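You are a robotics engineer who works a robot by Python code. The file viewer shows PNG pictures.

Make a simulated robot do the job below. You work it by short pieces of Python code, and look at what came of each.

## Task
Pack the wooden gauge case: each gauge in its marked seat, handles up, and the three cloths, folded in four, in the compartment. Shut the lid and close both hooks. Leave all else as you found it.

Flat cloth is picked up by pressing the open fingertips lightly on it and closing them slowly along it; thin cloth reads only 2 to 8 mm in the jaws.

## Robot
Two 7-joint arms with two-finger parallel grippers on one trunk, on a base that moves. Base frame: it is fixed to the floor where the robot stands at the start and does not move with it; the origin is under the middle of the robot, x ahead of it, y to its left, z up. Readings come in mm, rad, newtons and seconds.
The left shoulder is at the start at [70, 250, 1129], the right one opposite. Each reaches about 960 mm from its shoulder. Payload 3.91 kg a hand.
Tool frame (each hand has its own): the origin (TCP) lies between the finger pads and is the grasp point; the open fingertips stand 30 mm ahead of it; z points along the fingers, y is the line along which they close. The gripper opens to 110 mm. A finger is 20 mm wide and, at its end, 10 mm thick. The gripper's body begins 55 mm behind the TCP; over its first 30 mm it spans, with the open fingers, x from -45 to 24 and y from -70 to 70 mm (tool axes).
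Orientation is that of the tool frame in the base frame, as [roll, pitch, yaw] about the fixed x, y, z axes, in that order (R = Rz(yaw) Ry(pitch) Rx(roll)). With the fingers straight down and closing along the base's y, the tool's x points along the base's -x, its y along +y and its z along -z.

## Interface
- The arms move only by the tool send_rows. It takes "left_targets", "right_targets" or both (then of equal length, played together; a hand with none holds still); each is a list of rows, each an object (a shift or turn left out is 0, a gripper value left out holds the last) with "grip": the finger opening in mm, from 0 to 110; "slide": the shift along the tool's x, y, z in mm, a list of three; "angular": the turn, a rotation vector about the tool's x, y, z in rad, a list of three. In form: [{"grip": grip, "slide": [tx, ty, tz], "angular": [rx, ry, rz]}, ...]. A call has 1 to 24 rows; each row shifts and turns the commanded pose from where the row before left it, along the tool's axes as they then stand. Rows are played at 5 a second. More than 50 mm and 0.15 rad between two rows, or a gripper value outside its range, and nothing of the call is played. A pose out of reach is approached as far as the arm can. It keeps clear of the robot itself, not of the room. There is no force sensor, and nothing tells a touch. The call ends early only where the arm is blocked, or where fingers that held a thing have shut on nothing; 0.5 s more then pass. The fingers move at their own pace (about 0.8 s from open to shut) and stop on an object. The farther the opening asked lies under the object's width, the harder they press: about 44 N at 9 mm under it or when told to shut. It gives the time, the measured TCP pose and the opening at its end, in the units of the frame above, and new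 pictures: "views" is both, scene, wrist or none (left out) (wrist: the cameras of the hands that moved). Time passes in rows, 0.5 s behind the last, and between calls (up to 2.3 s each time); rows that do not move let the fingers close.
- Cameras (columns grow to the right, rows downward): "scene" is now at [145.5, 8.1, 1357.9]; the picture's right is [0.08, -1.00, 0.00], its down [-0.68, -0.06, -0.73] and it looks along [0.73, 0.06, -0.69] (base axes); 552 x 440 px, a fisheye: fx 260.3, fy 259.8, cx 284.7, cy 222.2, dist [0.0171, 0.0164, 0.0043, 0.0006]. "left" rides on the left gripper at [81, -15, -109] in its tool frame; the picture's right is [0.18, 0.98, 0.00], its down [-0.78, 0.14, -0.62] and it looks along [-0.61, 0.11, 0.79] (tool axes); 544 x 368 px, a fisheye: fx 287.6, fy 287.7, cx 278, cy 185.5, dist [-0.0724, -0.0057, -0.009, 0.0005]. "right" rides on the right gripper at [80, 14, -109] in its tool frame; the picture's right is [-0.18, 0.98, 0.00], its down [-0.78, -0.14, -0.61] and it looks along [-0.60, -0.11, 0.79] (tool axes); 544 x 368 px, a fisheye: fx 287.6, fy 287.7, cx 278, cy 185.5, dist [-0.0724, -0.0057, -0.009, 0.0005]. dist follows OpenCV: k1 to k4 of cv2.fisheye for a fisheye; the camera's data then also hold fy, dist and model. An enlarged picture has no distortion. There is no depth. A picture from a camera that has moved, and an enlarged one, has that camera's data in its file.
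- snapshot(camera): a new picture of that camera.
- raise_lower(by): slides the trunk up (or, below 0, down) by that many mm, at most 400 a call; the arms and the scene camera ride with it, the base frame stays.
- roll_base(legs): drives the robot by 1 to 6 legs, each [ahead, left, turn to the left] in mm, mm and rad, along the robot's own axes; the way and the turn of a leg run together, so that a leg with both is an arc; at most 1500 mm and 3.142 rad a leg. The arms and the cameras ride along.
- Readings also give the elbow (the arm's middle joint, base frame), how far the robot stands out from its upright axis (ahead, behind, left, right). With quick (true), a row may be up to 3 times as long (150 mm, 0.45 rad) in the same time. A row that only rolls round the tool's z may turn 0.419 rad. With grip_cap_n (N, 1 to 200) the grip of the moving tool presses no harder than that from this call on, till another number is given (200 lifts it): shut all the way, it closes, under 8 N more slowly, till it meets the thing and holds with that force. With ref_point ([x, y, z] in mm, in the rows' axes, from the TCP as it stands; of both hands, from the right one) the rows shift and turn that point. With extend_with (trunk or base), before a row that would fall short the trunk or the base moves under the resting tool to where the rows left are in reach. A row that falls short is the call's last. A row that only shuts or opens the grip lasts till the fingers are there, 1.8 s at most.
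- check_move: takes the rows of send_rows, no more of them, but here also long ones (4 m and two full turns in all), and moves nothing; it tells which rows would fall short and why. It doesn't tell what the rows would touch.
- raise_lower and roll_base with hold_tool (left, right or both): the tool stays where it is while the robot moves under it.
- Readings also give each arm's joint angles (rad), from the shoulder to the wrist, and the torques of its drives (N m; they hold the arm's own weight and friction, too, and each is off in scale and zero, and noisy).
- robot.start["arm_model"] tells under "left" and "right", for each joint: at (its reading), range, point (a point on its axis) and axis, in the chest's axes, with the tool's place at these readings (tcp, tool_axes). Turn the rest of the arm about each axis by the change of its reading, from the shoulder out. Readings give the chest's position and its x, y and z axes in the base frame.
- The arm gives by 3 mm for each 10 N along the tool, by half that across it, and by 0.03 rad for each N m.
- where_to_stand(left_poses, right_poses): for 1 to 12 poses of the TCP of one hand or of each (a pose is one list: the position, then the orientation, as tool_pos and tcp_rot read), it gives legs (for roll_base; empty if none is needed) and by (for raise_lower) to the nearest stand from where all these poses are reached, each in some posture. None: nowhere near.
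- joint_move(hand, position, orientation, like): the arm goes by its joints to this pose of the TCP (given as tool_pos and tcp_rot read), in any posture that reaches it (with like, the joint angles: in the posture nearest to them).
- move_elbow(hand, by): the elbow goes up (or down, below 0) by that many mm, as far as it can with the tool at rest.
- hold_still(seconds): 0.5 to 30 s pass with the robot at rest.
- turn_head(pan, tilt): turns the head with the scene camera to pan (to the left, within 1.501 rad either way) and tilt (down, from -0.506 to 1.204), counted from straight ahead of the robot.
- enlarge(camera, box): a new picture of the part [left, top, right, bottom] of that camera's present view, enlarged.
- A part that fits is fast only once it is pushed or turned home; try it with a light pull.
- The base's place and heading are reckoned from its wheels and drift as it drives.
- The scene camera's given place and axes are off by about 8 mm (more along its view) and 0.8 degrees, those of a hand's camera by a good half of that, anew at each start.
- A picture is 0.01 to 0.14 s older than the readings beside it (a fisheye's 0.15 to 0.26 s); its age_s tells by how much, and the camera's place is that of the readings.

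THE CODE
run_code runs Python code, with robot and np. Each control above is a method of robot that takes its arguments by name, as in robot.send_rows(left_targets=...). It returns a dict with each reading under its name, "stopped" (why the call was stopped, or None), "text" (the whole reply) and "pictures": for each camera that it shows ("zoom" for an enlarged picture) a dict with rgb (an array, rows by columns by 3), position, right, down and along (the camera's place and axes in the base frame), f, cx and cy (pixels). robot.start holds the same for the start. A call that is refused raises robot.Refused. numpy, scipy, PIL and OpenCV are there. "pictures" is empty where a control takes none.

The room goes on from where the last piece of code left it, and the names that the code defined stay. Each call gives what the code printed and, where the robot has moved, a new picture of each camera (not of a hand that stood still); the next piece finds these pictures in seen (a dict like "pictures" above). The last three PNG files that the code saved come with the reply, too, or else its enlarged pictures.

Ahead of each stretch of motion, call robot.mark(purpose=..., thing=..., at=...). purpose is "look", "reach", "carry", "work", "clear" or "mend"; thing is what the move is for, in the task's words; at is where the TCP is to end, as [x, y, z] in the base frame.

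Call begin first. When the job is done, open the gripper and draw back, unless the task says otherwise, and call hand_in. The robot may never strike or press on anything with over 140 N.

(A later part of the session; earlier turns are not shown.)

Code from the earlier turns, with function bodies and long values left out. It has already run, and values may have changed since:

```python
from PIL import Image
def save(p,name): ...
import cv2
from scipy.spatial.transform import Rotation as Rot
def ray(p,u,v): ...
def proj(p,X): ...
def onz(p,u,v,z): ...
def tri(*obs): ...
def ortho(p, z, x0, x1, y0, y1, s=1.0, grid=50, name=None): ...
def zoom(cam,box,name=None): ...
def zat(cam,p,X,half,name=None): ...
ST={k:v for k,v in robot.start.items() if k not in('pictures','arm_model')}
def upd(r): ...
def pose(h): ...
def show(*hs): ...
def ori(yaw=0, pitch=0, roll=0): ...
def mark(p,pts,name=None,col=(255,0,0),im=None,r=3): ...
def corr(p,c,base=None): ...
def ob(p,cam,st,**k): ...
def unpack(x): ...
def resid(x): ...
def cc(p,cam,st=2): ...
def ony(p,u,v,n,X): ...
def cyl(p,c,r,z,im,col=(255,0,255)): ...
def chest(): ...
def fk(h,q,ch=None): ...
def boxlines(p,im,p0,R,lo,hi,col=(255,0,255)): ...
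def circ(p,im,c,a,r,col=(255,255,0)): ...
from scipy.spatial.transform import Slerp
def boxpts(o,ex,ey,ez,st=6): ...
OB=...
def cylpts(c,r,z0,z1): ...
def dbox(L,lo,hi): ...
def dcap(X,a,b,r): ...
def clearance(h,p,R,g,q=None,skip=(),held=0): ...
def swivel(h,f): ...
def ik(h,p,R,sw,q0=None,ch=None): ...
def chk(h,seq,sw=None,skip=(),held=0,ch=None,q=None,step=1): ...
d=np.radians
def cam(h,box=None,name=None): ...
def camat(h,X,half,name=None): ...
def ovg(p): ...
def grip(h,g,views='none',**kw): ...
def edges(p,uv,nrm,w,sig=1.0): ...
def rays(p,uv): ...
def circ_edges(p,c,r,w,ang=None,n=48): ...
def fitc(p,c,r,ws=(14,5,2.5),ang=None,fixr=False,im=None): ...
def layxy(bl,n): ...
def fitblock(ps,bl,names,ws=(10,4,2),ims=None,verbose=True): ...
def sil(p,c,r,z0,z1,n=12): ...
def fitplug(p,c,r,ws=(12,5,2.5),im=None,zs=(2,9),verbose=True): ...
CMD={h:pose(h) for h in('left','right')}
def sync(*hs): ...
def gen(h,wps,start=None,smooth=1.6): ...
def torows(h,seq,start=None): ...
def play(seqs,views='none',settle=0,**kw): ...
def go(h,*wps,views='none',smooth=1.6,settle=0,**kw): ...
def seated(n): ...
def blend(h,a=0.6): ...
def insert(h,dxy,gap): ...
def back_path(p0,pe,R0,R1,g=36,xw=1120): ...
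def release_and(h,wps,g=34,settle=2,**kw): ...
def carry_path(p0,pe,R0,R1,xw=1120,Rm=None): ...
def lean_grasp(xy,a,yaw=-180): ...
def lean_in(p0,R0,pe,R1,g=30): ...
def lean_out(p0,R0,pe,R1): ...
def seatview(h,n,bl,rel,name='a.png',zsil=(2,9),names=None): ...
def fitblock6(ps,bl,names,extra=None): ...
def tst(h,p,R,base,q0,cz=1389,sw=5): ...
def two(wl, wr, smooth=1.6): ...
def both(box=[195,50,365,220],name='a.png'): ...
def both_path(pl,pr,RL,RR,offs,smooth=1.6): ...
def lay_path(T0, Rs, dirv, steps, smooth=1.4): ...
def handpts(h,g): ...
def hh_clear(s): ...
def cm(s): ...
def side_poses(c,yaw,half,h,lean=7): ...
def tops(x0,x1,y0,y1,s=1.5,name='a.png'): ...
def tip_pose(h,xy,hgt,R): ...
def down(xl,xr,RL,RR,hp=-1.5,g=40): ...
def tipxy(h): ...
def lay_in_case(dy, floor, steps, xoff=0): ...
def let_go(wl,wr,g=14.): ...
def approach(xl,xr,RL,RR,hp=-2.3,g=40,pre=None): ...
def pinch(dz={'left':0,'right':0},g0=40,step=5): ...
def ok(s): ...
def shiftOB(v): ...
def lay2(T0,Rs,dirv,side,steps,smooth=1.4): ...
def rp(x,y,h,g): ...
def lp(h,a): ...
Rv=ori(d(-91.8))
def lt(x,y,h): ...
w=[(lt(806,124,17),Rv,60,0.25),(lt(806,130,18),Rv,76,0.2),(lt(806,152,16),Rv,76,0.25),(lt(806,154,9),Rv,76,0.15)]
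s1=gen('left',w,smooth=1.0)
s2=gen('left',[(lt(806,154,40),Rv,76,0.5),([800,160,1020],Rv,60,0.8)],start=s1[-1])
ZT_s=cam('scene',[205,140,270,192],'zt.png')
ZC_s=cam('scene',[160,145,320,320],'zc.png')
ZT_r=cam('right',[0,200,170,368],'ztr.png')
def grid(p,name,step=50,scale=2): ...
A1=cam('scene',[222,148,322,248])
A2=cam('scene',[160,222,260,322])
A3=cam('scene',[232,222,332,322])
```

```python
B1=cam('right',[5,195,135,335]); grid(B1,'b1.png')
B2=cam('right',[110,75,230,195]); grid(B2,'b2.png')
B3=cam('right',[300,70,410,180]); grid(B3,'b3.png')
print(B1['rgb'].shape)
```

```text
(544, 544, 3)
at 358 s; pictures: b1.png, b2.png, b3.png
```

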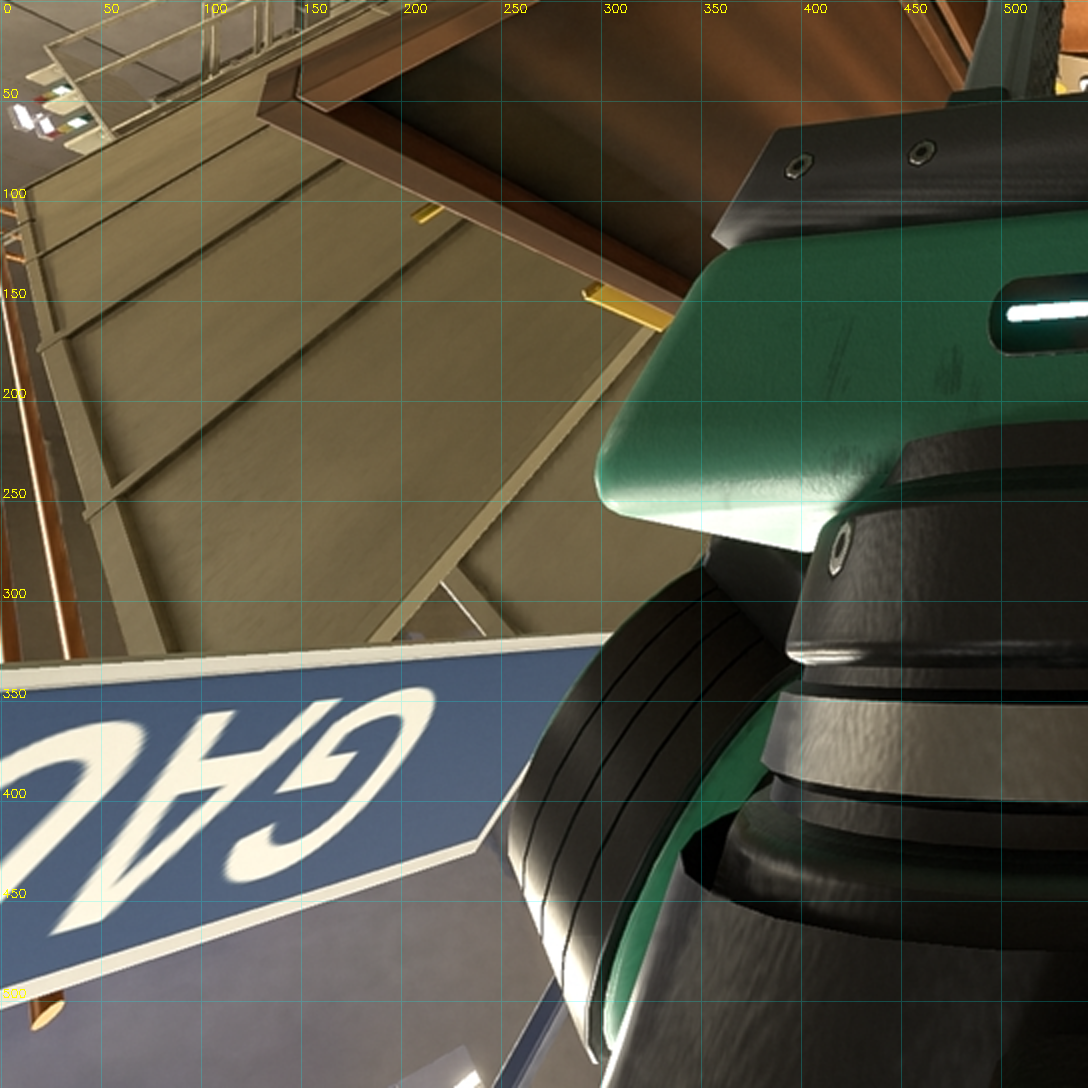

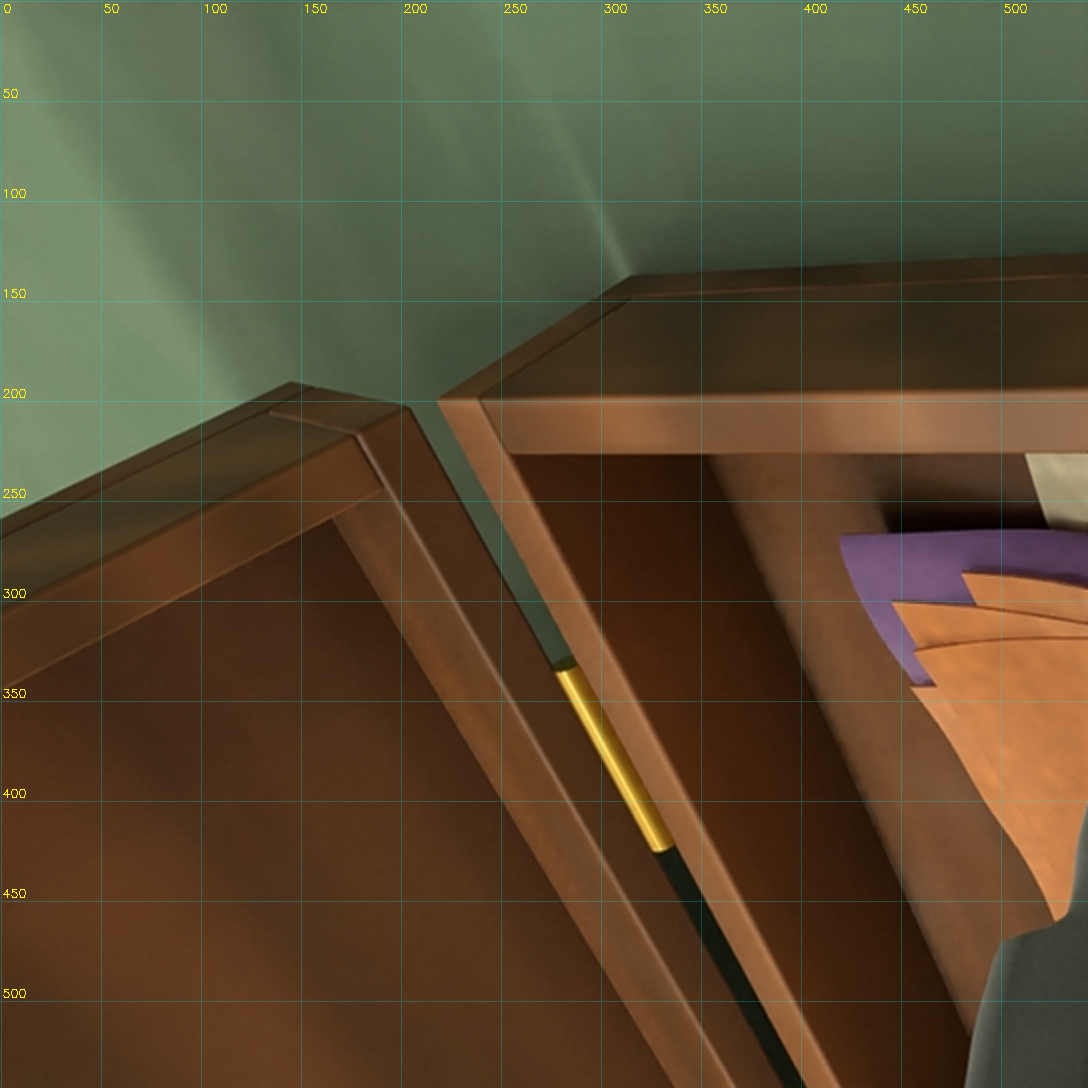

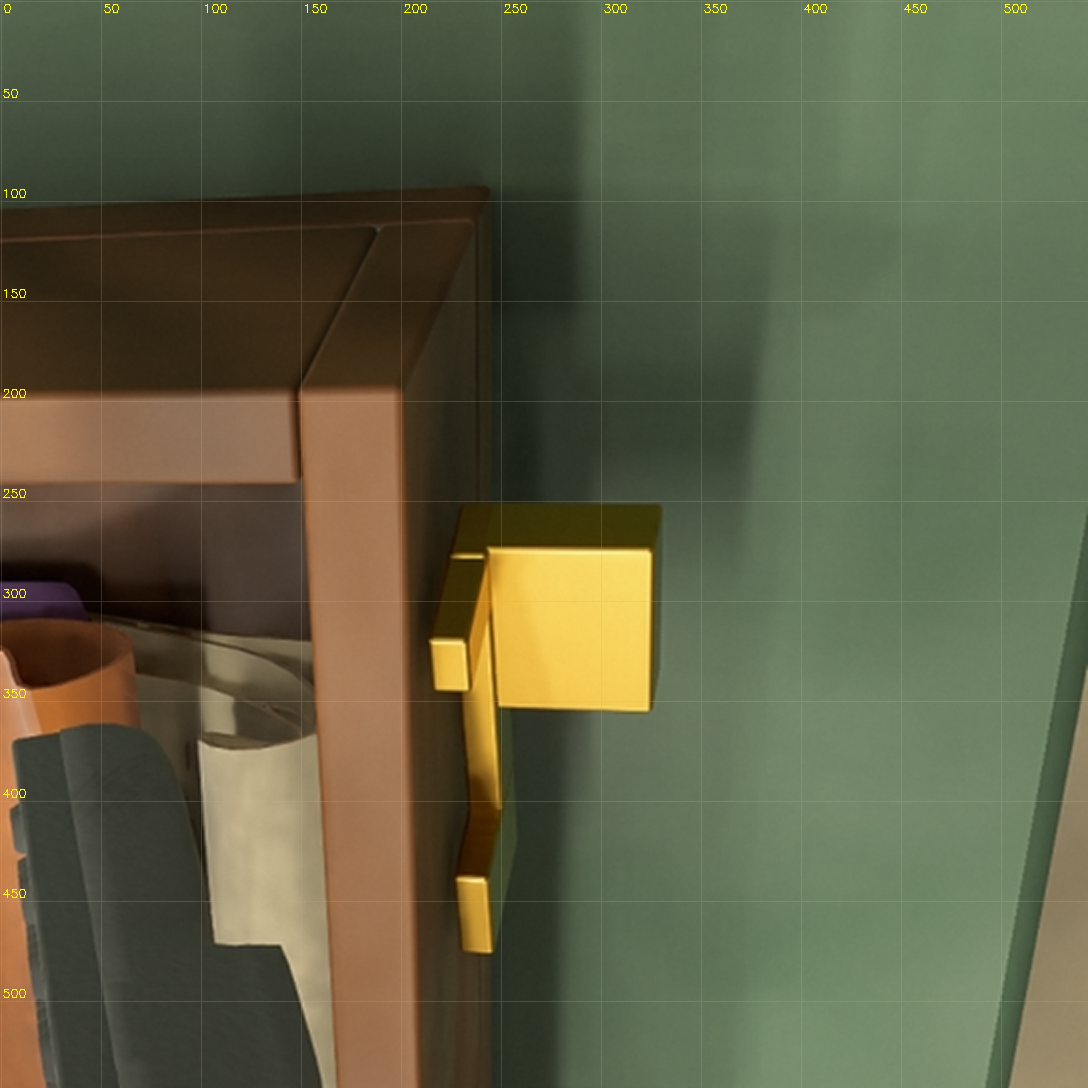

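```python
from scipy.optimize import least_squares
names=['x0','y0','z0','yaw','W','D','Hc','ha','hz','th','T','g','py','pz','pl','tl','tz0','tz1','tw','hy0','hy1','rx','ry','rz']
x00=dict(x0=678,y0=183,z0=900,yaw=-0.028,W=400,D=230,Hc=50,ha=4,hz=0,th=d(105),T=44,g=0.5,py=130,pz=18,pl=14,tl=25,tz0=30,tz1=35,tw=30,hy0=105,hy1=155,rx=0,ry=0,rz=0)
def cw(m,v): return np.array([m['x0'],m['y0'],m['z0']])+Rot.from_euler('z',m['yaw']).apply(v)
def lw(m,v,th=None):
    th=m['th'] if th is None else th
    h=np.array([m['D']+m['ha'],0,m['hz']]); return cw(m,h+Rot.from_euler('y',th).apply(np.array(v,float)-h))
def pts(m):
    W=m['W']/2;D=m['D'];g=m['g'];T=m['T']
    return dict(lFRb=lw(m,[0,-W,g]),lFRt=lw(m,[0,-W,g+T]),lBRb=lw(m,[D,-W,g]),lBRt=lw(m,[D,-W,g+T]),lBLb=lw(m,[D,W,g]),
     cBR=cw(m,[D,-W,0]),cBL=cw(m,[D,W,0]),cFL=cw(m,[0,W,0]),cFR=cw(m,[0,-W,0]),cFLb=cw(m,[0,W,-m['Hc']]),cFRb=cw(m,[0,-W,-m['Hc']]),cBRb=cw(m,[D,-W,-m['Hc']]),
     hR0=cw(m,[D+m['ha'],-m['hy0'],m['hz']]),hR1=cw(m,[D+m['ha'],-m['hy1'],m['hz']]),hL0=cw(m,[D+m['ha'],m['hy0'],m['hz']]),hL1=cw(m,[D+m['ha'],m['hy1'],m['hz']]),
     pRt=lw(m,[-m['pl'],-m['py'],m['pz']]),pRb=lw(m,[0,-m['py'],m['pz']]),
     tLb=lw(m,[0,m['tw'],m['tz0']]),tRb=lw(m,[0,-m['tw'],m['tz0']]),tLi=lw(m,[-m['tl'],m['tw'],m['tz0']]),tRi=lw(m,[-m['tl'],-m['tw'],m['tz0']]),tLo=lw(m,[-m['tl'],m['tw'],m['tz1']]),tRo=lw(m,[-m['tl'],-m['tw'],m['tz1']]))
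OBS=[(A1,0,dict(lFRb=(962,267),lFRt=(953,192),lBRb=(911,940),cBR=(910,957),hR0=(616,942),hR1=(748,945),pRt=(688,197),pRb=(688,236),tLb=(75,202),tRb=(304,204),tLi=(66,142),tRi=(300,143),tLo=(68,132),tRo=(298,134))),
(A2,0,dict(cFL=(172,785),cBL=(365,118),lBLb=(366,103),hL1=(508,112),hL0=(627,115),cFLb=(233,836))),
(B1,1,dict(lFRb=(257,116),lFRt=(268,74),pRt=(414,219),tRi=(582,294))),
(B2,1,dict(cBR=(438,400),lBRb=(410,407),lBRt=(292,382),cBRb=(632,275),hR1=(563,663),hR0=(663,848))),
(B3,1,dict(cFR=(400,388),cFRb=(488,186)))]
def res(x,pr=False):
    m=dict(zip(names,x)); Q=pts(m); out=[]
    for p,isr,o in OBS:
        for k,(u,v) in o.items():
            X=Q[k]+(np.array([m['rx'],m['ry'],m['rz']]) if isr else 0)
            e=(proj(p,X)-(np.array([u,v])/2-0.25))*np.linalg.norm(X-p['position'])/p['f']
            out+=list(e)
            if pr: print(k,isr,e.round(1))
    out+=[(m['z0']-900)/3,(m['W']-400)/1,m['rx']/15,m['ry']/15,m['rz']/15]
    return np.array(out)
sol=least_squares(res,[x00[k] for k in names]); M=dict(zip(names,sol.x)); res(sol.x,True)
print({k:round(v,3 if k in('yaw','th') else 1) for k,v in M.items()},np.degrees(M['th']))
ro=np.array([M['rx'],M['ry'],M['rz']]); B3c=dict(B3); B3c['position']=B3['position']-ro
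def wc(X,m=None):
    m=m or M; return Rot.from_euler('z',-m['yaw']).apply(np.array(X)-np.array([m['x0'],m['y0'],m['z0']]))
hk=dict(pl_ob=((727,907),(488,549)),pl_on=((728,967),(652,549)),pl_in=((643,970),(650,711)),pl_ib=((643,911),(497,706)),n_ob=((717,877),(430,640)),n_on=((717,890),(465,641)),n_in=((691,891),(468,690)),n_ib=((690,878),(434,689)),t_ob=((572,888),(457,877)),t_on=((572,901),(487,878)),t_in=((524,904),(492,952)),t_ib=((527,890),(463,950)))
for k,(a,b) in hk.items():
    X,e=tri((A3,a[0]/2-.25,a[1]/2-.25),(B3c,b[0]/2-.25,b[1]/2-.25)); print(k,wc(X).round(1),e)
```

```text
lFRb 0 [-0.4 -1.3]
lFRt 0 [-0.5  0.1]
lBRb 0 [-1.1  0.8]
cBR 0 [-0.9  0.6]
hR0 0 [-0.8  1.4]
hR1 0 [-0.3  1.1]
pRt 0 [ 0.6 -0.8]
pRb 0 [0.5 0.3]
tLb 0 [ 0.3 -0.3]
tRb 0 [1.  0.2]
tLi 0 [ 0.3 -1.3]
tRi 0 [ 0.6 -0.6]
tLo 0 [0.4 0.1]
tRo 0 [1.5 0.5]
cFL 0 [-0.6 -1.2]
cBL 0 [ 0.1 -0. ]
lBLb 0 [-0.1  0.1]
hL1 0 [-0.2  0.5]
hL0 0 [-0.2  0.1]
cFLb 0 [-0.3 -0.1]
lFRb 1 [-0.1  0.6]
lFRt 1 [0.3 0.3]
pRt 1 [0.5 0.3]
tRi 1 [1.2 0.8]
cBR 1 [-0.4 -0.3]
lBRb 1 [-0.9 -0.1]
lBRt 1 [-0.2 -0.1]
cBRb 1 [-0.5 -0.4]
hR1 1 [-0. -0.]
hR0 1 [-0.1 -0.6]
cFR 1 [-0.1 -0.7]
cFRb 1 [-0.5 -1. ]
{'x0': np.float64(678.6), 'y0': np.float64(185.1), 'z0': np.float64(898.9), 'yaw': np.float64(-0.038), 'W': np.float64(399.7), 'D': np.float64(229.9), 'Hc': np.float64(50.0), 'ha': np.float64(1.6), 'hz': np.float64(1.8), 'th': np.float64(1.843), 'T': np.float64(39.8), 'g': np.float64(3.9), 'py': np.float64(130.9), 'pz': np.float64(15.5), 'pl': np.float64(12.1), 'tl': np.float64(17.9), 'tz0': np.float64(30.5), 'tz1': np.float64(33.4), 'tw': np.float64(30.4), 'hy0': np.float64(109.8), 'hy1': np.float64(150.8), 'rx': np.float64(-3.3), 'ry': np.float64(0.2), 'rz': np.float64(-5.4)} 105.61504778903354
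pl_ob [  -7.  -176.9  -10.9] [0.5 0.5]
pl_on [ -22.7 -176.9  -11. ] [0.4 0.4]
pl_in [ -22.6 -154.8  -16.2] [0.1 0.1]
pl_ib [  -6.9 -154.8  -16.5] [0.3 0.3]
n_ob [  -3.2 -173.7    1.9] [0.5 0.5]
n_on [  -6.6 -173.7    1.9] [0.5 0.5]
n_in [  -6.5 -166.9    0.1] [0.4 0.4]
n_ib [  -3.1 -166.7   -0.2] [0.4 0.4]
t_ob [  -3.2 -135.8  -10.4] [0.1 0.1]
t_on [  -6.6 -135.8  -10.5] [0.2 0.2]
t_in [  -6.7 -123.   -13.4] [0.2 0.2]
t_ib [  -3.4 -123.8  -12.4] [0. 0.]
at 358 s; pictures: none, as the robot has not moved
```

```python
def res2(x):
    m=dict(zip(names,x)); return np.r_[res(x),(m['g']-0.5)/0.1,(m['hz']-0.3)/0.5]
sol=least_squares(res2,sol.x); M=dict(zip(names,sol.x)); print(np.abs(res(sol.x)).max())
print({k:round(float(v),3 if k in('yaw','th') else 1) for k,v in M.items()},np.degrees(M['th']))
def boxedges(f,x0,x1,y0,y1,z0,z1):
    c=[[x,y,z] for x in(x0,x1) for y in(y0,y1) for z in(z0,z1)]
    return [(f(c[i]),f(c[j])) for i in range(8) for j in range(i+1,8) if bin(i^j).count('1')==1]
def edges(m,th=None):
    W=m['W']/2;D=m['D'];c=lambda v:cw(m,v);l=lambda v:lw(m,v,th)
    return boxedges(c,0,D,-W,W,-50,0)+boxedges(c,12,D-12,-W+12,W-12,0,0)+boxedges(l,0,D,-W,W,m['g'],m['g']+m['T'])+boxedges(l,-m['tl'],0,-m['tw'],m['tw'],m['tz0'],m['tz1'])+[(l([0,s*m['py'],m['pz']]),l([-m['pl'],s*m['py'],m['pz']])) for s in(1,-1)]+[(c([D+m['ha'],s*m['hy0'],m['hz']]),c([D+m['ha'],s*m['hy1'],m['hz']])) for s in(1,-1)]
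def overlay(p,E,name,scale=2,off=0,col=(0,255,255)):
    im=cv2.resize(np.ascontiguousarray(p['rgb']),None,fx=scale,fy=scale,interpolation=cv2.INTER_CUBIC); o=im.copy()
    for a,b in E:
        X=a+np.linspace(0,1,40)[:,None]*(b-a)+off; z=(X-p['position'])@np.array(p['along']); X=X[z>20]
        if len(X)<2: continue
        uv=(proj(p,X)+0.5)*scale-0.5; uv=uv[np.abs(uv).max(1)<8000]
        if len(uv)>1: cv2.polylines(o,[np.round(uv*8).astype(np.int32)],False,col,1,cv2.LINE_AA,3)
    Image.fromarray(cv2.addWeighted(im,0.4,o,0.6,0)).save(name)
L1=cam('left',[110,0,470,260]); overlay(L1,edges(M),'l1.png')
L2=cam('left',[320,40,440,190]); overlay(L2,edges(M),'l2.png')
L3=cam('left',[110,120,210,220]); overlay(L3,edges(M),'l3.png')
S0=cam('scene'); R0=cam('right')
print(tri((S0,93,55),(B1,238,426)))
```

```text
1.5060391121851806
{'x0': 678.7, 'y0': 185.0, 'z0': 899.3, 'yaw': -0.038, 'W': 399.8, 'D': 229.5, 'Hc': 50.2, 'ha': 2.8, 'hz': 0.2, 'th': 1.847, 'T': 39.9, 'g': 0.5, 'py': 130.9, 'pz': 12.1, 'pl': 12.0, 'tl': 17.9, 'tz0': 27.3, 'tz1': 30.2, 'tw': 30.4, 'hy0': 109.8, 'hy1': 150.8, 'rx': -3.5, 'ry': 0.2, 'rz': -5.2} 105.81459306030689
(array([1201.838,  599.075, 1460.829]), array([24.3, 24.3]))
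at 358 s; pictures: l1.png, l2.png, l3.png
```

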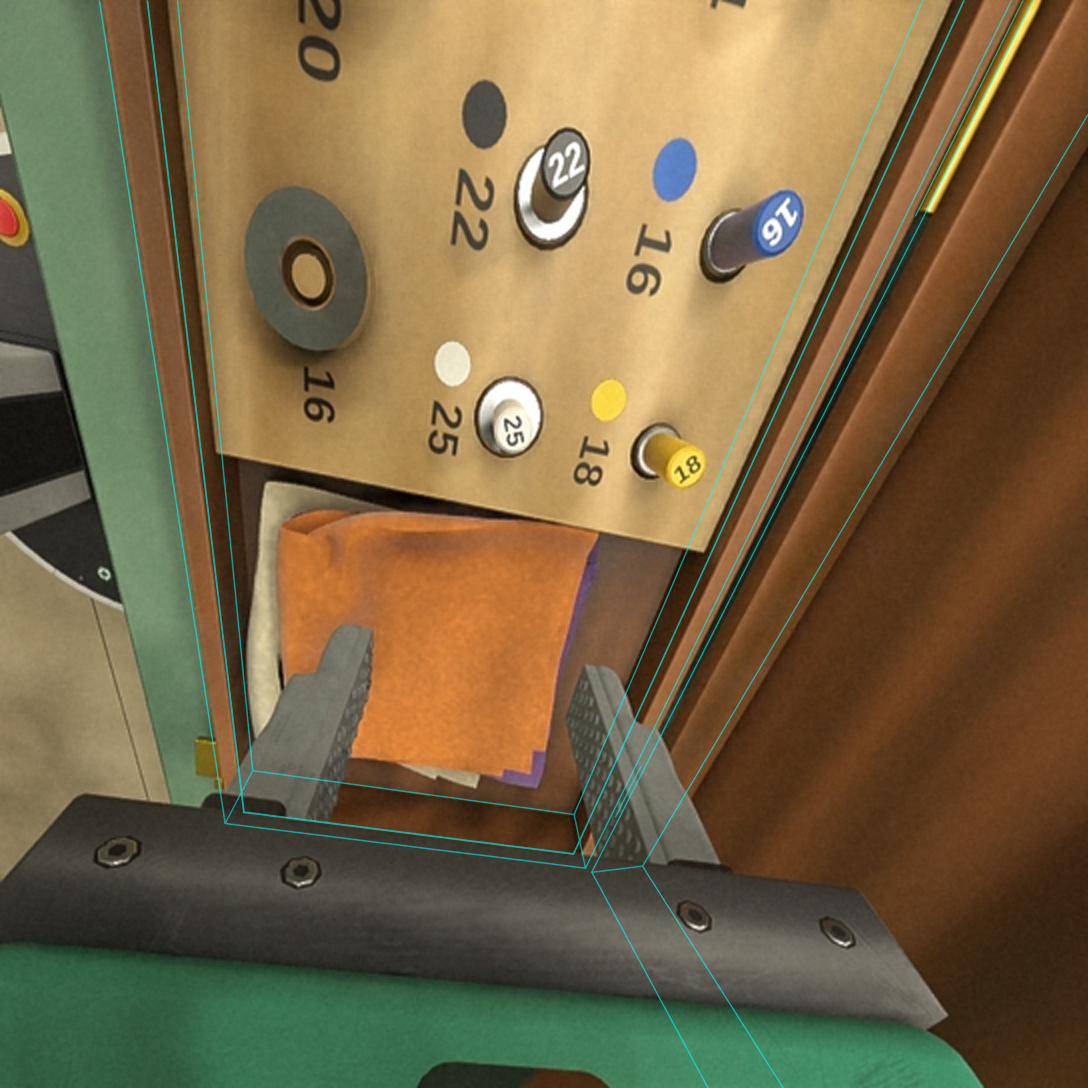

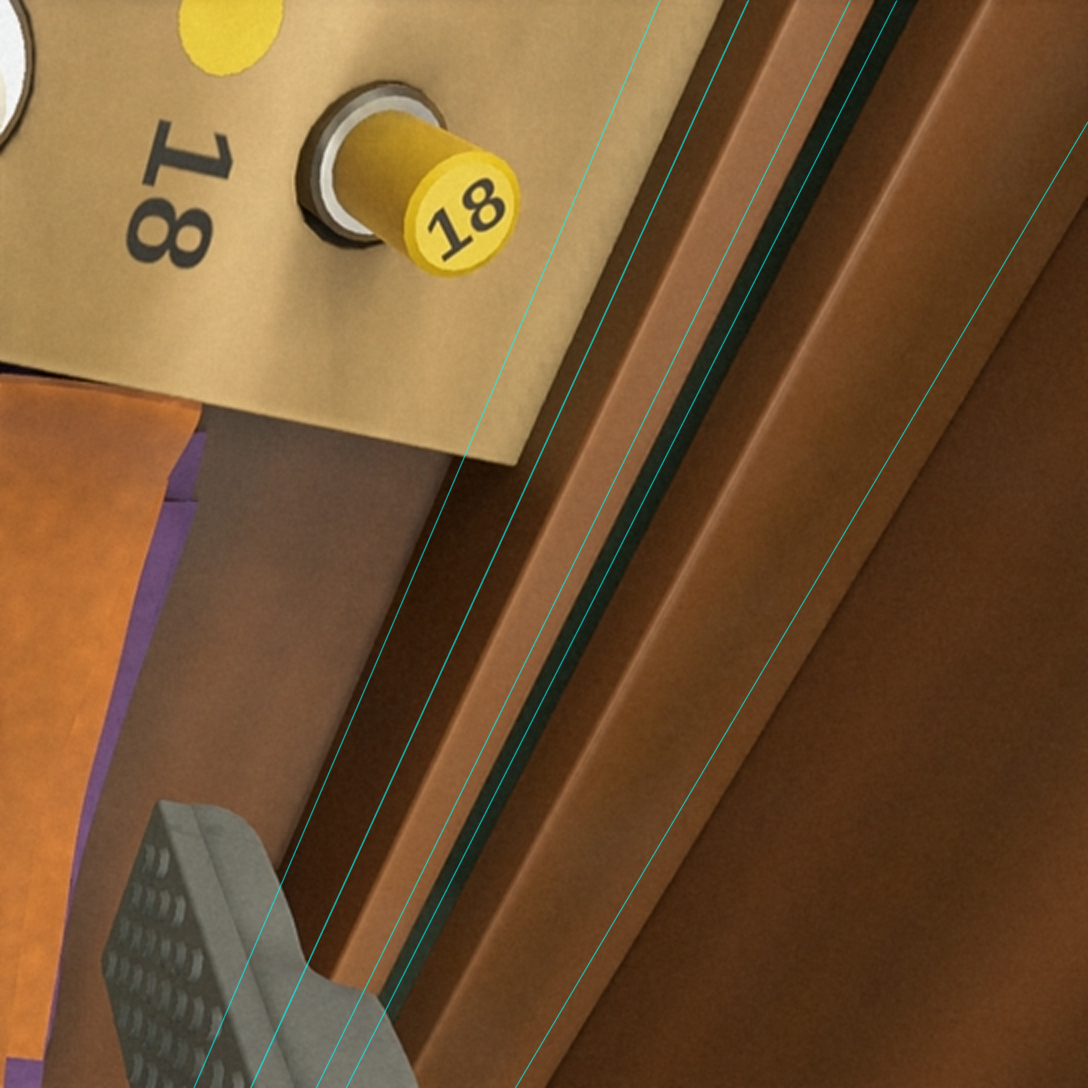

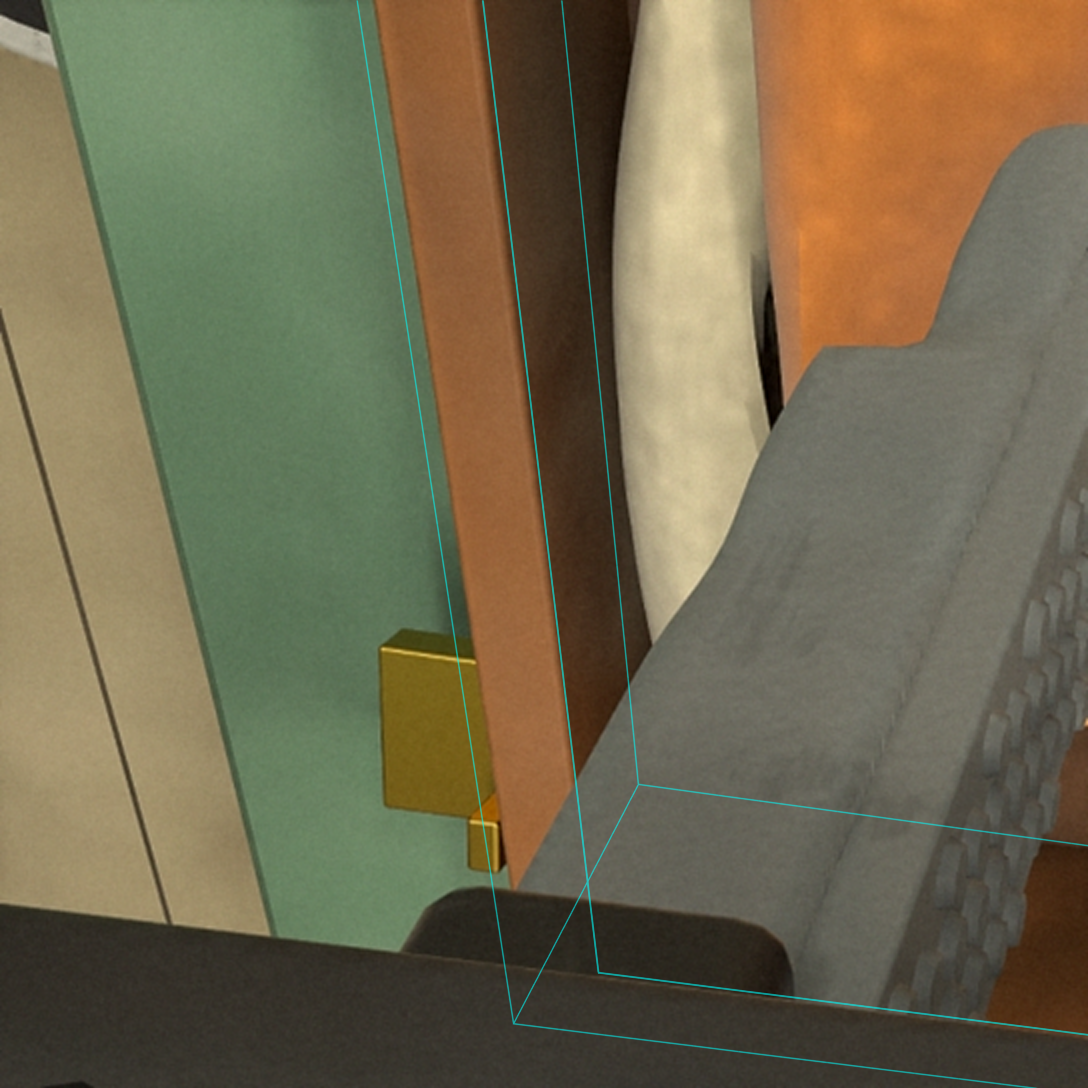

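```python
print(tri((S0,81,19),(B1,238,426)))
for u,v in((0,1050),(1100,1068)): print('edge',onz(A2,u/2,v/2,849).round(1), wc(onz(A2,u/2,v/2,849)).round(1))
for u,v in((1088,665),(1010,1088)): print('edge r',wc(onz(B3c,u/2,v/2,849)).round(1))
for u,v in((1088,575),(985,1088)): print('edge r',wc(onz(B3c,u/2,v/2,849)).round(1))
# plate thickness
ex=Rot.from_euler('z',M['yaw']).apply([1,0,0])
for nm,(u,v),x in(('pl bottom on',(662,505),-22.7),('pl top on',(652,549),-22.7),('pl bottom in',(660,668),-22.7),('arm end bottom',(462,505),-3.2),('tail foot',(500,810),-6.7),('tail foot b',(470,810),-3.2),('nose foot',(451,556),-3.2),('tail low',(516,830),-6.7),('tail low o',(512,760),-6.7)):
    print(nm,wc(ony(B3c,u/2-.25,v/2-.25,ex,cw(M,[x,0,0]))).round(1))
ex=Rot.from_euler('z',M['yaw']).apply([1,0,0])
for nm,(u,v),x in(('L pl on',(250,877),-22.7),('L pl in',(333,880),-22.7),('L pl ib',(347,828),-7),('L nose on',(260,808),-6.7),('L nose in',(287,809),-6.7),('L tail on',(404,824),-6.7),('L tail in',(453,827),-6.7),('L tail low in',(452,844),-6.7),('L tail low on',(406,842),-6.7)):
    print(nm,wc(ony(A2,u/2-.25,v/2-.25,ex,cw(M,[x,0,0]))).round(1))
for nm,(u,v),x in(('R tail low in',(541,924),-6.7),('R tail low on',(586,922),-6.7),('R tail on',(572,901),-6.7)):
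    print(nm,wc(ony(A3,u/2-.25,v/2-.25,ex,cw(M,[x,0,0]))).round(1))
for h in('left','right'):
    am=robot.start['arm_model'][h]; print(h,am)
print({k:v for k,v in ST.items() if k not in('text','pictures')})
```

```text
(array([1359.046,  743.934, 1557.699]), array([2.8, 2.8]))
edge [625.1 437.2 849. ] [-63.1 250.  -50.3]
edge [613.2 117.1 849. ] [-62.8 -70.4 -50.3]
edge r [ -66.8 -141.4  -50.3]
edge r [-67.  -78.2 -50.3]
edge r [ -65.1 -152.8  -50.3]
edge r [-64.1 -77.9 -50.3]
pl bottom on [ -22.7 -178.   -18. ]
pl top on [ -22.7 -178.    -8.9]
pl bottom in [ -22.7 -153.9  -26.8]
arm end bottom [  -3.2 -178.9  -16.4]
tail foot [  -6.7 -139.   -19.5]
tail foot b [  -3.2 -138.3  -20.4]
nose foot [  -3.2 -176.7   -9.5]
tail low [  -6.7 -127.4  -32.4]
tail low o [  -6.7 -139.9  -28.6]
L pl on [-22.7 175.6 -14.4]
L pl in [-22.7 152.1 -16. ]
L pl ib [ -7.  152.7 -18.3]
L nose on [ -6.7 172.7  -2.1]
L nose in [ -6.7 165.1  -2.6]
L tail on [ -6.7 134.9 -14.6]
L tail in [ -6.7 121.1 -16.7]
L tail low in [ -6.7 126.1 -33. ]
L tail low on [ -6.7 139.5 -31.8]
R tail low in [  -6.7 -127.4  -32.1]
R tail low on [  -6.7 -139.6  -29.6]
R tail on [  -6.7 -135.8  -11.6]
left {'at': [1.68162, 0.99065, -1.50255, 1.69332, 1.6523, -1.71409, 0.71035], 'range': [[-1.15192, 2.96706], [-0.40143, 2.56563], [-2.56563, 2.56563], [0.03491, 2.51327], [-2.86234, 2.86234], [-2.00713, 2.00713], [-3.00197, 3.00197]], 'point': [[65.6, 173.9, 0.7], [65.6, 249.5, 0.7], [130.9, 349.9, 8.3], [299.8, 573.1, 29.2], [401.3, 512.0, 49.1], [589.6, 349.7, 87.9], [590.1, 349.4, 32.9]], 'axis': [[0.0, -1.0, -0.0004], [-0.1146, -0.0004, 0.9934], [-0.5446, -0.8363, -0.0632], [0.1709, -0.0369, -0.9846], [-0.7484, 0.6451, -0.1541], [-0.6527, -0.7576, -0.0022], [-0.0102, 0.0058, 0.9999]], 'slides': [False, False, False,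 False, False, False, False], 'tcp': [591.5, 348.6, -102.1], 'tool_axes': [[-0.9999, 0.0008, -0.0102], [0.0009, 1.0, -0.0058], [0.0102, -0.0058, -0.9999]]}
right {'at': [2.02807, 0.75555, -1.70431, 1.78826, -1.20882, 1.67953, -2.11482], 'range': [[-1.15192, 2.96706], [-0.40143, 2.56563], [-2.56563, 2.56563], [0.03491, 2.51327], [-2.86234, 2.86234], [-2.00713, 2.00713], [-3.00197, 3.00197]], 'point': [[65.6, -174.9, 0.5], [65.6, -250.5, 0.5], [143.8, -332.8, 39.3], [339.7, -510.4, 133.6], [415.8, -419.8, 153.7], [544.5, -205.3, 181.2], [544.8, -205.4, 126.2]], 'axis': [[0.0, -1.0, -0.0004], [0.445, 0.0004, -0.8955], [0.6518, -0.6859, 0.3236], [-0.3593, 0.0965, 0.9282], [0.5115, 0.8523, 0.1094], [-0.8572, 0.515, -0.0038], [0.0037, -0.0012, -1.0]], 'slides': [False, False, False, False, False, False, False], 'tcp': [545.3, -205.6, -8.8], 'tool_axes': [[-1.0, -0.003, -0.0037], [-0.003, 1.0, -0.0012], [0.0037, -0.0012, -1.0]]}
{'stopped': None, 't': 357.8, 'left_tool_pos': [799.8, 159.7, 1020.6], 'left_tcp_rot': [-3.14, 0.003, 1.537], 'left_opening': 59.2, 'left_joint angles': [1.522, 0.555, -2.004, 1.937, 1.354, -1.159, -0.148], 'left_joint torques': [18.38, -1.59, 7.69, 2.01, 0.05, 0.0, 0.07], 'left_elbow': [736.9, 493.0, 1364.0], 'right_tool_pos': [680.0, -19.9, 1010.4], 'right_tcp_rot': [-2.759, 0.029, -1.599], 'right_opening': 28.2, 'right_joint angles': [1.51, 0.337, -2.222, 2.306, 0.684, -1.335, 0.674], 'right_joint torques': [17.69, -2.72, 6.33, 2.38, -0.32, -0.03, -0.16], 'right_elbow': [754.0, -319.0, 1352.9], 'trunk travel left (down, up)': [-823.0, 117.0], 'robot x, y, heading': [307.5, 56.8, -0.021], 'stands out': [540.0, 290.0, 520.0, 450.0], 'chest position': [315.3, 56.7, 1388.7], 'chest axes': [[0.9998, -0.0193, -0.0038], [0.0193, 0.9998, -0.0003], [0.0038, 0.0003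, 1.0]], 'head pan, tilt': [0.0, 0.949], "left joints allow a turn about the tool's z of": [2.793, -3.316], "right joints allow a turn about the tool's z of": [4.189, -4.014], 'left hand out of reach, approached as far as the arm can': "row 21 (row 21: the arm would meet the robot's body; short by 15.0 mm and 0.035 rad)"}
at 358 s; pictures: none, as the robot has not moved
```

```python
ML=dict(M); ML['x0']+=3.0
def lidpose(th,rho,g,s,delta,m=None,y=0):
    m=m or ML; E=lw(m,[-18,y,m['tz0']-0.3],th); el=th+rho; Rz=Rot.from_euler('z',m['yaw'])
    f=Rz.apply([np.cos(el),0,-np.sin(el)]); n=Rz.apply([np.sin(el),0,np.cos(el)])
    R=Rot.from_matrix(np.array([np.cross(n,f),n,f]).T)
    return E+(s-30)*f+(g/2-delta)*n,R,g
print(lidpose(d(90),0,12,12,4)[1].as_matrix().round(2))
def hookpose(h,a,m,g=14,tipx=-11,pit=d(8),piv=(131,-20),uw=(35,-6.5)):
    # a: arm's angle above the horizontal (outward); pi/2 = shut
    s=1 if h=='left' else -1
    u=np.array([0,s*np.cos(a),np.sin(a)]); w=np.array([0,-s*np.sin(a),np.cos(a)]); ex=np.array([1.,0,0])
    f=ex*np.cos(pit)-w*np.sin(pit)
    c=np.array([0,s*piv[0],piv[1]])+uw[0]*u+uw[1]*w+ex*(-17)
    tip=c+f*((tipx+17)/np.cos(pit))
    R=Rot.from_euler('z',m['yaw'])*Rot.from_matrix(np.array([u,np.cross(f,u),f]).T)
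    return cw(m,tip-30*f),R,g
def plist(p): return [float(v) for v in p[0]]+[float(v) for v in p[1].as_euler('xyz')]
HL=[hookpose('left',d(a),M) for a in(14,50,95)]; HR=[hookpose('right',d(a),M) for a in(14,50,95)]
HL.insert(0,(HL[0][0]-[45,0,0],HL[0][1],14)); HR.insert(0,(HR[0][0]-[45,0,0],HR[0][1],14))
for p in HL+HR: print(np.round(plist(p),2))
print(robot.where_to_stand(left_poses=[plist(p) for p in HL],right_poses=[plist(p) for p in HR])['text'])
LP=[lidpose(d(t),d(r),g,13,0) for t,r,g in((106,-6,12),(80,0,12),(55,5,12),(25,18,26),(0,30,26))]
for p in LP: print(np.round(plist(p),2))
print(robot.where_to_stand(left_poses=[plist(p) for p in LP])['text'])
print(robot.where_to_stand(left_poses=[plist(p) for p in LP+HL],right_poses=[plist(p) for p in HR])['text'])
def longcheck(h,seq):
    t=robot.check_move(**{h+'_targets':torows(h,seq)})['text']; print(h,t[:700])
```

```text
[[ 0.04  1.    0.  ]
 [ 1.   -0.04 -0.  ]
 [-0.    0.   -1.  ]]
[599.28 352.19 884.71   1.71  -0.24   1.53]
[644.28 352.19 884.71   1.71  -0.24   1.53]
[643.91 342.4  904.09   1.71  -0.87   1.53]
[642.97 317.59 914.45  -1.43  -1.48  -1.61]
[586.75  20.97 884.71  -1.71  -0.24  -1.61]
[631.75  20.97 884.71  -1.71  -0.24  -1.61]
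[632.12  30.77 904.09  -1.71  -0.87  -1.61]
[633.05  55.57 914.45   1.43  -1.48   1.53]
legs: []
by: 0.0
[1017.26  172.35 1148.48   -2.97    0.      1.53]
[ 899.62  176.8  1168.46    2.97    0.      1.53]
[ 788.92  180.99 1137.62    2.62    0.      1.53]
[ 694.85  184.55 1050.64    2.32    0.      1.53]
[655.49 186.04 946.03   2.09   0.     1.53]
legs: [[75.0, 0.0, 0.0]]
by: 100.0
legs: []
by: 0.0
at 358 s; pictures: scene
```

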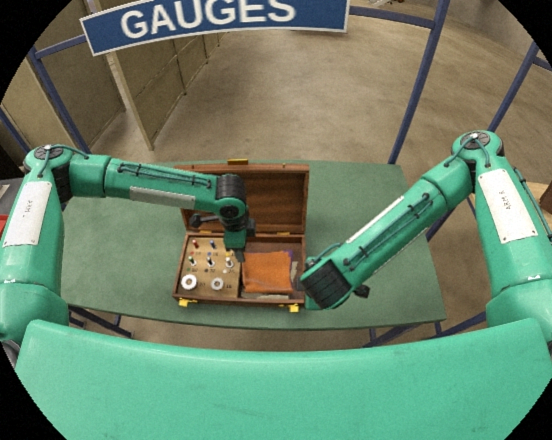

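```python
def chain(h,ps,n=3):
    out=[];p0,R0=CMD[h]
    for p,R,g in ps:
        S=Slerp([0,1],Rot.concatenate([R0,R]))
        for t in np.linspace(0,1,n+1)[1:]: out.append((p0+(p-p0)*t,S(t),g))
        p0,R0=p,R
    return out
for r0 in(-6,-14,-20):
    LP=[lidpose(d(t),d(r),g,13,0) for t,r,g in((106,r0,12),(80,0,12),(55,5,12),(25,18,26),(0,30,26))]
    pre=lidpose(d(106),d(r0),12,-15,0)
    print(r0); longcheck('left',chain('left',[([850,170,1200],LP[0][1],12) if 0 else (np.array([860.,170,1200]),LP[0][1],12),pre]+LP))
print('hooks'); longcheck('left',chain('left',HL,4)); longcheck('right',chain('right',HR,4))
print(robot.where_to_stand(left_poses=[plist(p) for p in HL])['text'])
print(robot.where_to_stand(right_poses=[plist(p) for p in HR])['text'])
```

```text
-6
left every row is in reach
-14
left every row is in reach
-20
left every row is in reach
hooks
left every row is in reach
right every row is in reach
legs: []
by: 0.0
legs: []
by: 0.0
at 358 s; pictures: scene
```

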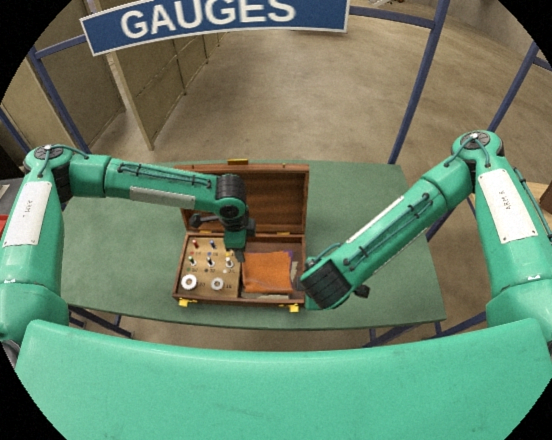

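```python
def surf(f,x0,x1,y0,y1,z0,z1,st=10):
    xs=np.linspace(x0,x1,max(2,int((x1-x0)/st)+1)); ys=np.linspace(y0,y1,max(2,int((y1-y0)/st)+1)); zs=np.linspace(z0,z1,max(2,int((z1-z0)/st)+1))
    G=np.array(np.meshgrid(xs,ys,zs,indexing='ij')).reshape(3,-1).T
    k=(np.isclose(G[:,0],x0)|np.isclose(G[:,0],x1)|np.isclose(G[:,1],y0)|np.isclose(G[:,1],y1)|np.isclose(G[:,2],z0)|np.isclose(G[:,2],z1))
    return f(G[k])
def setOB(th):
    OB['lid']=np.vstack([surf(lambda v:lw(ML,v,th),0,230,-200,200,0.5,40.5),surf(lambda v:lw(ML,v,th),-18,0,-30,30,27,31,4)])
    OB['case']=surf(lambda v:cw(M,v),0,230,-200,200,-50,0)
    OB['table']=surf(lambda v:cw(M,v),-65,60,-500,500,-80,-50,8)
setOB(M['th'])
TH0=M['th']
def rho(th): return np.interp(th,[0,d(60),TH0],[d(12),d(2),d(-6)])
arc=[lidpose(t,rho(t),10,10,0) for t in np.linspace(TH0,0,12)]
pre=lidpose(TH0,rho(TH0),20,-14,8.3); print(pre[0])
longcheck('left',chain('left',[(np.array([860.,170,1200]),pre[1],20),pre])+arc)
sl=gen('left',[([835,165,1130],Rot.concatenate([CMD['left'][1],pre[1]]).mean(),40,0.9),([905,170,1200],pre[1],20,0.9),(pre[0]+[-5,0,22],pre[1],20,0.7),(pre[0],pre[1],20,0.4)])
MR=dict(M); MR['x0']+=M['rx']; MR['y0']+=M['ry']; MR['z0']+=M['rz']
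hp=hookpose('right',d(14),MR); preR=(hp[0]-40*hp[1].apply([0,0,1]),hp[1],22); print(preR[0])
S=Slerp([0,1],Rot.concatenate([CMD['right'][1],preR[1]]))
sr=gen('right',[([615,0,965],S(0.6),26,0.8),(preR[0]+[-4,0,12],S(0.95),22,0.7),(preR[0],preR[1],22,0.4)])
print(len(sl),len(sr)); chk('left',sl); q=chk('right',sr); print(fk('right',q)[2].round(0))
print(ok({'left':sl,'right':sr}))
try: print(hh_clear({'left':sl,'right':sr}))
except Exception as e: print(e)
```

```text
[1016.819  172.363 1176.153]
left every row is in reach
[588.691  23.998 884.927]
12 12
min [((16.3, 'lid', 'fing'), 11, np.float64(0.0)), ((20.0, 'lid', 'fing'), 10, np.float64(0.0)), ((29.2, 'lid', 'fing'), 9, np.float64(0.0))] max ikerr 0.0 q [ 1.68  0.34 -1.85  1.12  1.88 -1.53 -0.85]
min [((9.5, 'table', 'fing'), 11, np.float64(4.6)), ((13.2, 'table', 'fing'), 10, np.float64(4.6)), ((24.1, 'table', 'fing'), 9, np.float64(4.8))] max ikerr 44.4 q [ 0.47  0.26 -2.1   1.74 -0.99 -1.99  0.14]
[[ 378. -119. 1389.]
 [ 376. -195. 1389.]
 [ 427. -227. 1286.]
 [ 541. -286. 1035.]
 [ 501. -185.  984.]
 [ 400.   34.  914.]
 [ 454.   31.  906.]]
right hand would fall short: row 7, 8, 9, 10, 11 (row 7: joint 3, 6 at its end (1 is at the shoulder); short by 15.0 mm and 0.105 rad; another posture of the arm reaches the last pose; with extend_with the robot looks for a place from which the rows are in reach)
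False
[101, 119, 158, 200, 249, 304, 354, 391, 427, 454, 460, 459]
at 358 s; pictures: scene
```

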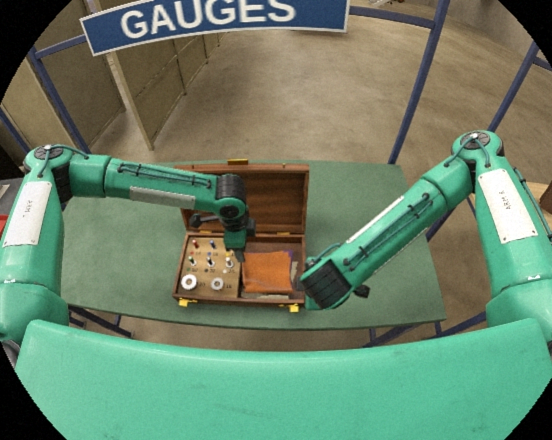

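```python
hkR=[hookpose('right',d(a),MR) for a in(14,35,55,75,95)]
for via,t in (([625,0,960],0.4),([620,5,945],0.5),([615,10,930],0.6),([630,0,950],0.5)):
    sr=gen('right',[(via,S(t),26,0.8),(preR[0],preR[1],22,0.6)])
    print(via,t,len(sr)); chk('right',sr,sw=d(-10)); longcheck('right',sr+hkR)
for sw in(-40,-20,0,20,40,60,80,100):
    q,e=ik('right',preR[0],preR[1],d(sw)); print(sw,q.round(2),round(e,1),fk('right',q)[2][3].round(0))
```

```text
[625, 0, 960] 0.4 13
min [((9.5, 'table', 'fing'), 12, np.float64(2.8)), ((11.6, 'table', 'fing'), 11, np.float64(2.8)), ((18.2, 'table', 'fing'), 10, np.float64(2.8))] max ikerr 3.7 q [ 0.45  0.27 -2.09  1.74 -1.   -1.99  0.13]
right right hand would fall short: row 7, 8, 9, 10, 11, 12, 13, 14, 15, 16, 17, 18 (row 7: joint 3, 6 at its end (1 is at the shoulder); short by 4.0 mm and 0.035 rad; another posture of the arm reaches the last pose; with extend_with the robot looks for a place from which the rows are in reach)
[620, 5, 945] 0.5 13
min [((9.5, 'table', 'fing'), 12, np.float64(2.8)), ((11.4, 'table', 'fing'), 11, np.float64(2.8)), ((17.4, 'table', 'fing'), 10, np.float64(2.8))] max ikerr 3.5 q [ 0.45  0.27 -2.09  1.74 -1.   -1.99  0.13]
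right right hand would fall short: row 7, 8, 9, 10, 11, 12, 13, 14, 15, 16, 17, 18 (row 7: joint 3, 6 at its end (1 is at the shoulder); short by 5.0 mm and 0.035 rad; another posture of the arm reaches the last pose; with extend_with the robot looks for a place from which the rows are in reach)
[615, 10, 930] 0.6 13
min [((9.5, 'table', 'fing'), 12, np.float64(2.8)), ((11.1, 'table', 'fing'), 11, np.float64(2.8)), ((16.4, 'table', 'fing'), 10, np.float64(2.8))] max ikerr 3.2 q [ 0.45  0.27 -2.09  1.74 -1.   -1.99  0.13]
right every row is in reach
[630, 0, 950] 0.5 13
min [((9.5, 'table', 'fing'), 12, np.float64(2.8)), ((11.6, 'table', 'fing'), 11, np.float64(2.8)), ((18.5, 'table', 'fing'), 10, np.float64(2.8))] max ikerr 3.0 q [ 0.45  0.27 -2.09  1.74 -1.   -1.99  0.13]
right every row is in reach
-40 [ 0.44  0.27 -2.08  1.73 -1.02 -1.99  0.12] 0.9 [ 533. -287. 1032.]
-20 [ 0.45  0.27 -2.09  1.74 -1.01 -1.99  0.13] 2.2 [ 536. -287. 1033.]
0 [ 0.46  0.27 -2.09  1.74 -1.   -1.99  0.13] 3.5 [ 538. -286. 1034.]
20 [ 0.47  0.26 -2.1   1.74 -0.99 -1.99  0.14] 4.8 [ 541. -286. 1036.]
40 [ 0.47  0.26 -2.11  1.74 -0.99 -1.99  0.14] 6.1 [ 544. -286. 1037.]
60 [ 0.48  0.26 -2.12  1.74 -0.98 -1.99  0.15] 7.5 [ 546. -285. 1038.]
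80 [ 0.49  0.26 -2.13  1.74 -0.97 -1.99  0.15] 8.9 [ 549. -285. 1039.]
100 [ 0.5   0.26 -2.13  1.74 -0.96 -1.99  0.16] 10.3 [ 552. -285. 1041.]
at 358 s; pictures: scene
```

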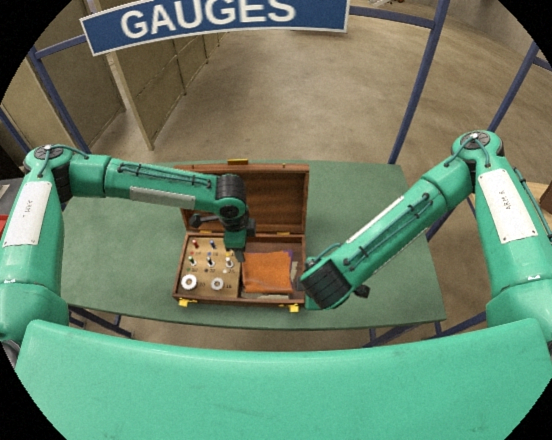

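```python
def hookpose(h,a,m,g=14,tipx=-12,pit=None,yw=d(14),piv=(131,-20),uw=(35,-6.5)):
    s=1 if h=='left' else -1
    if pit is None: pit=np.interp(a,[d(14),d(90)],[d(8),d(-4)])
    u=np.array([0,s*np.cos(a),np.sin(a)]); w=np.array([0,-s*np.sin(a),np.cos(a)]); ex=np.array([1.,0,0])
    f0=ex*np.cos(yw)-u*np.sin(yw); xx=u*np.cos(yw)+ex*np.sin(yw)
    f=f0*np.cos(pit)-w*np.sin(pit)
    c=np.array([0,s*piv[0],piv[1]])+uw[0]*u+uw[1]*w+ex*(-17)
    tip=c+f*((tipx+17)/f[0])
    R=Rot.from_euler('z',m['yaw'])*Rot.from_matrix(np.array([xx,np.cross(f,xx),f]).T)
    return cw(m,tip-30*f),R,g
hp=hookpose('right',d(14),MR); preR=(hp[0]-35*hp[1].apply([0,0,1]),hp[1],22); print(preR[0])
S=Slerp([0,1],Rot.concatenate([CMD['right'][1],preR[1]]))
hkR=[hookpose('right',d(a),MR) for a in(14,35,55,75,95)]
for via,t in (([615,-10,965],0.6),([625,-10,960],0.4),([620,-5,945],0.5),([615,0,930],0.6),([630,-10,950],0.5),([625,-30,950],0.55)):
    sr=gen('right',[(via,S(t),26,0.8),(preR[0],preR[1],22,0.6)])
    print(via,t,len(sr),min(clearance('right',*s)[0] for s in sr[:-3]),clearance('right',*sr[-1])[0]); longcheck('right',sr+hkR)
```

```text
[594.02    9.747 887.833]
[615, -10, 965] 0.6 13 (37.6, 'table', 'fing') (11.1, 'table', 'fing')
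right every row is in reach
[625, -10, 960] 0.4 13 (27.3, 'table', 'fing') (11.1, 'table', 'fing')
right every row is in reach
[620, -5, 945] 0.5 13 (25.6, 'table', 'fing') (11.1, 'table', 'fing')
right every row is in reach
[615, 0, 930] 0.6 13 (23.5, 'table', 'fing') (11.1, 'table', 'fing')
right every row is in reach
[630, -10, 950] 0.5 13 (27.4, 'table', 'fing') (11.1, 'table', 'fing')
right every row is in reach
[625, -30, 950] 0.55 13 (29.3, 'table', 'fing') (11.1, 'table', 'fing')
right every row is in reach
at 358 s; pictures: scene
```

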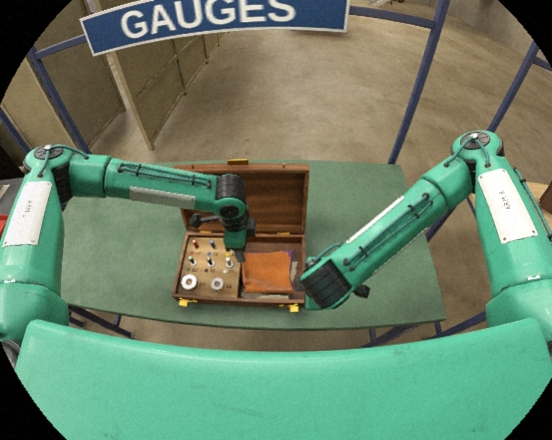

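```python
sr=gen('right',[([620,-10,955],S(0.52),26,0.85),(preR[0]+[0,0,5],preR[1],22,0.65)])
s={'left':sl,'right':sr}
if ok(s):
    robot.mark(purpose='reach',thing='lid',at=[float(v) for v in pre[0]])
    play(s,settle=3)
    L1=cam('left',[190,50,370,230]); overlay(L1,edges(ML),'l1.png')
    R1=cam('right',[190,30,370,210]); overlay(R1,edges(MR),'r1.png')
    S1=cam('scene',[195,110,285,200]); overlay(S1,edges(M),'s1.png')
```

```text
left rows 15 at [1016.8, 171.2, 1176.4] err [-0.  -1.2  0.2] [-0.003  0.001 -0.006] open 20.4 sw 13 q [1.663, 0.34, -1.812, 1.121, 1.857, -1.546, -0.848]
right rows 15 at [593.9, 9.5, 893.1] err [-0.1 -0.2  0.3] [-0.001  0.002  0.004] open 22.3 sw -28 q [0.74, 0.222, -2.429, 1.871, -0.794, -2.002, 0.293]
at 361 s; pictures: scene, right, left, l1.png, r1.png, s1.png
```

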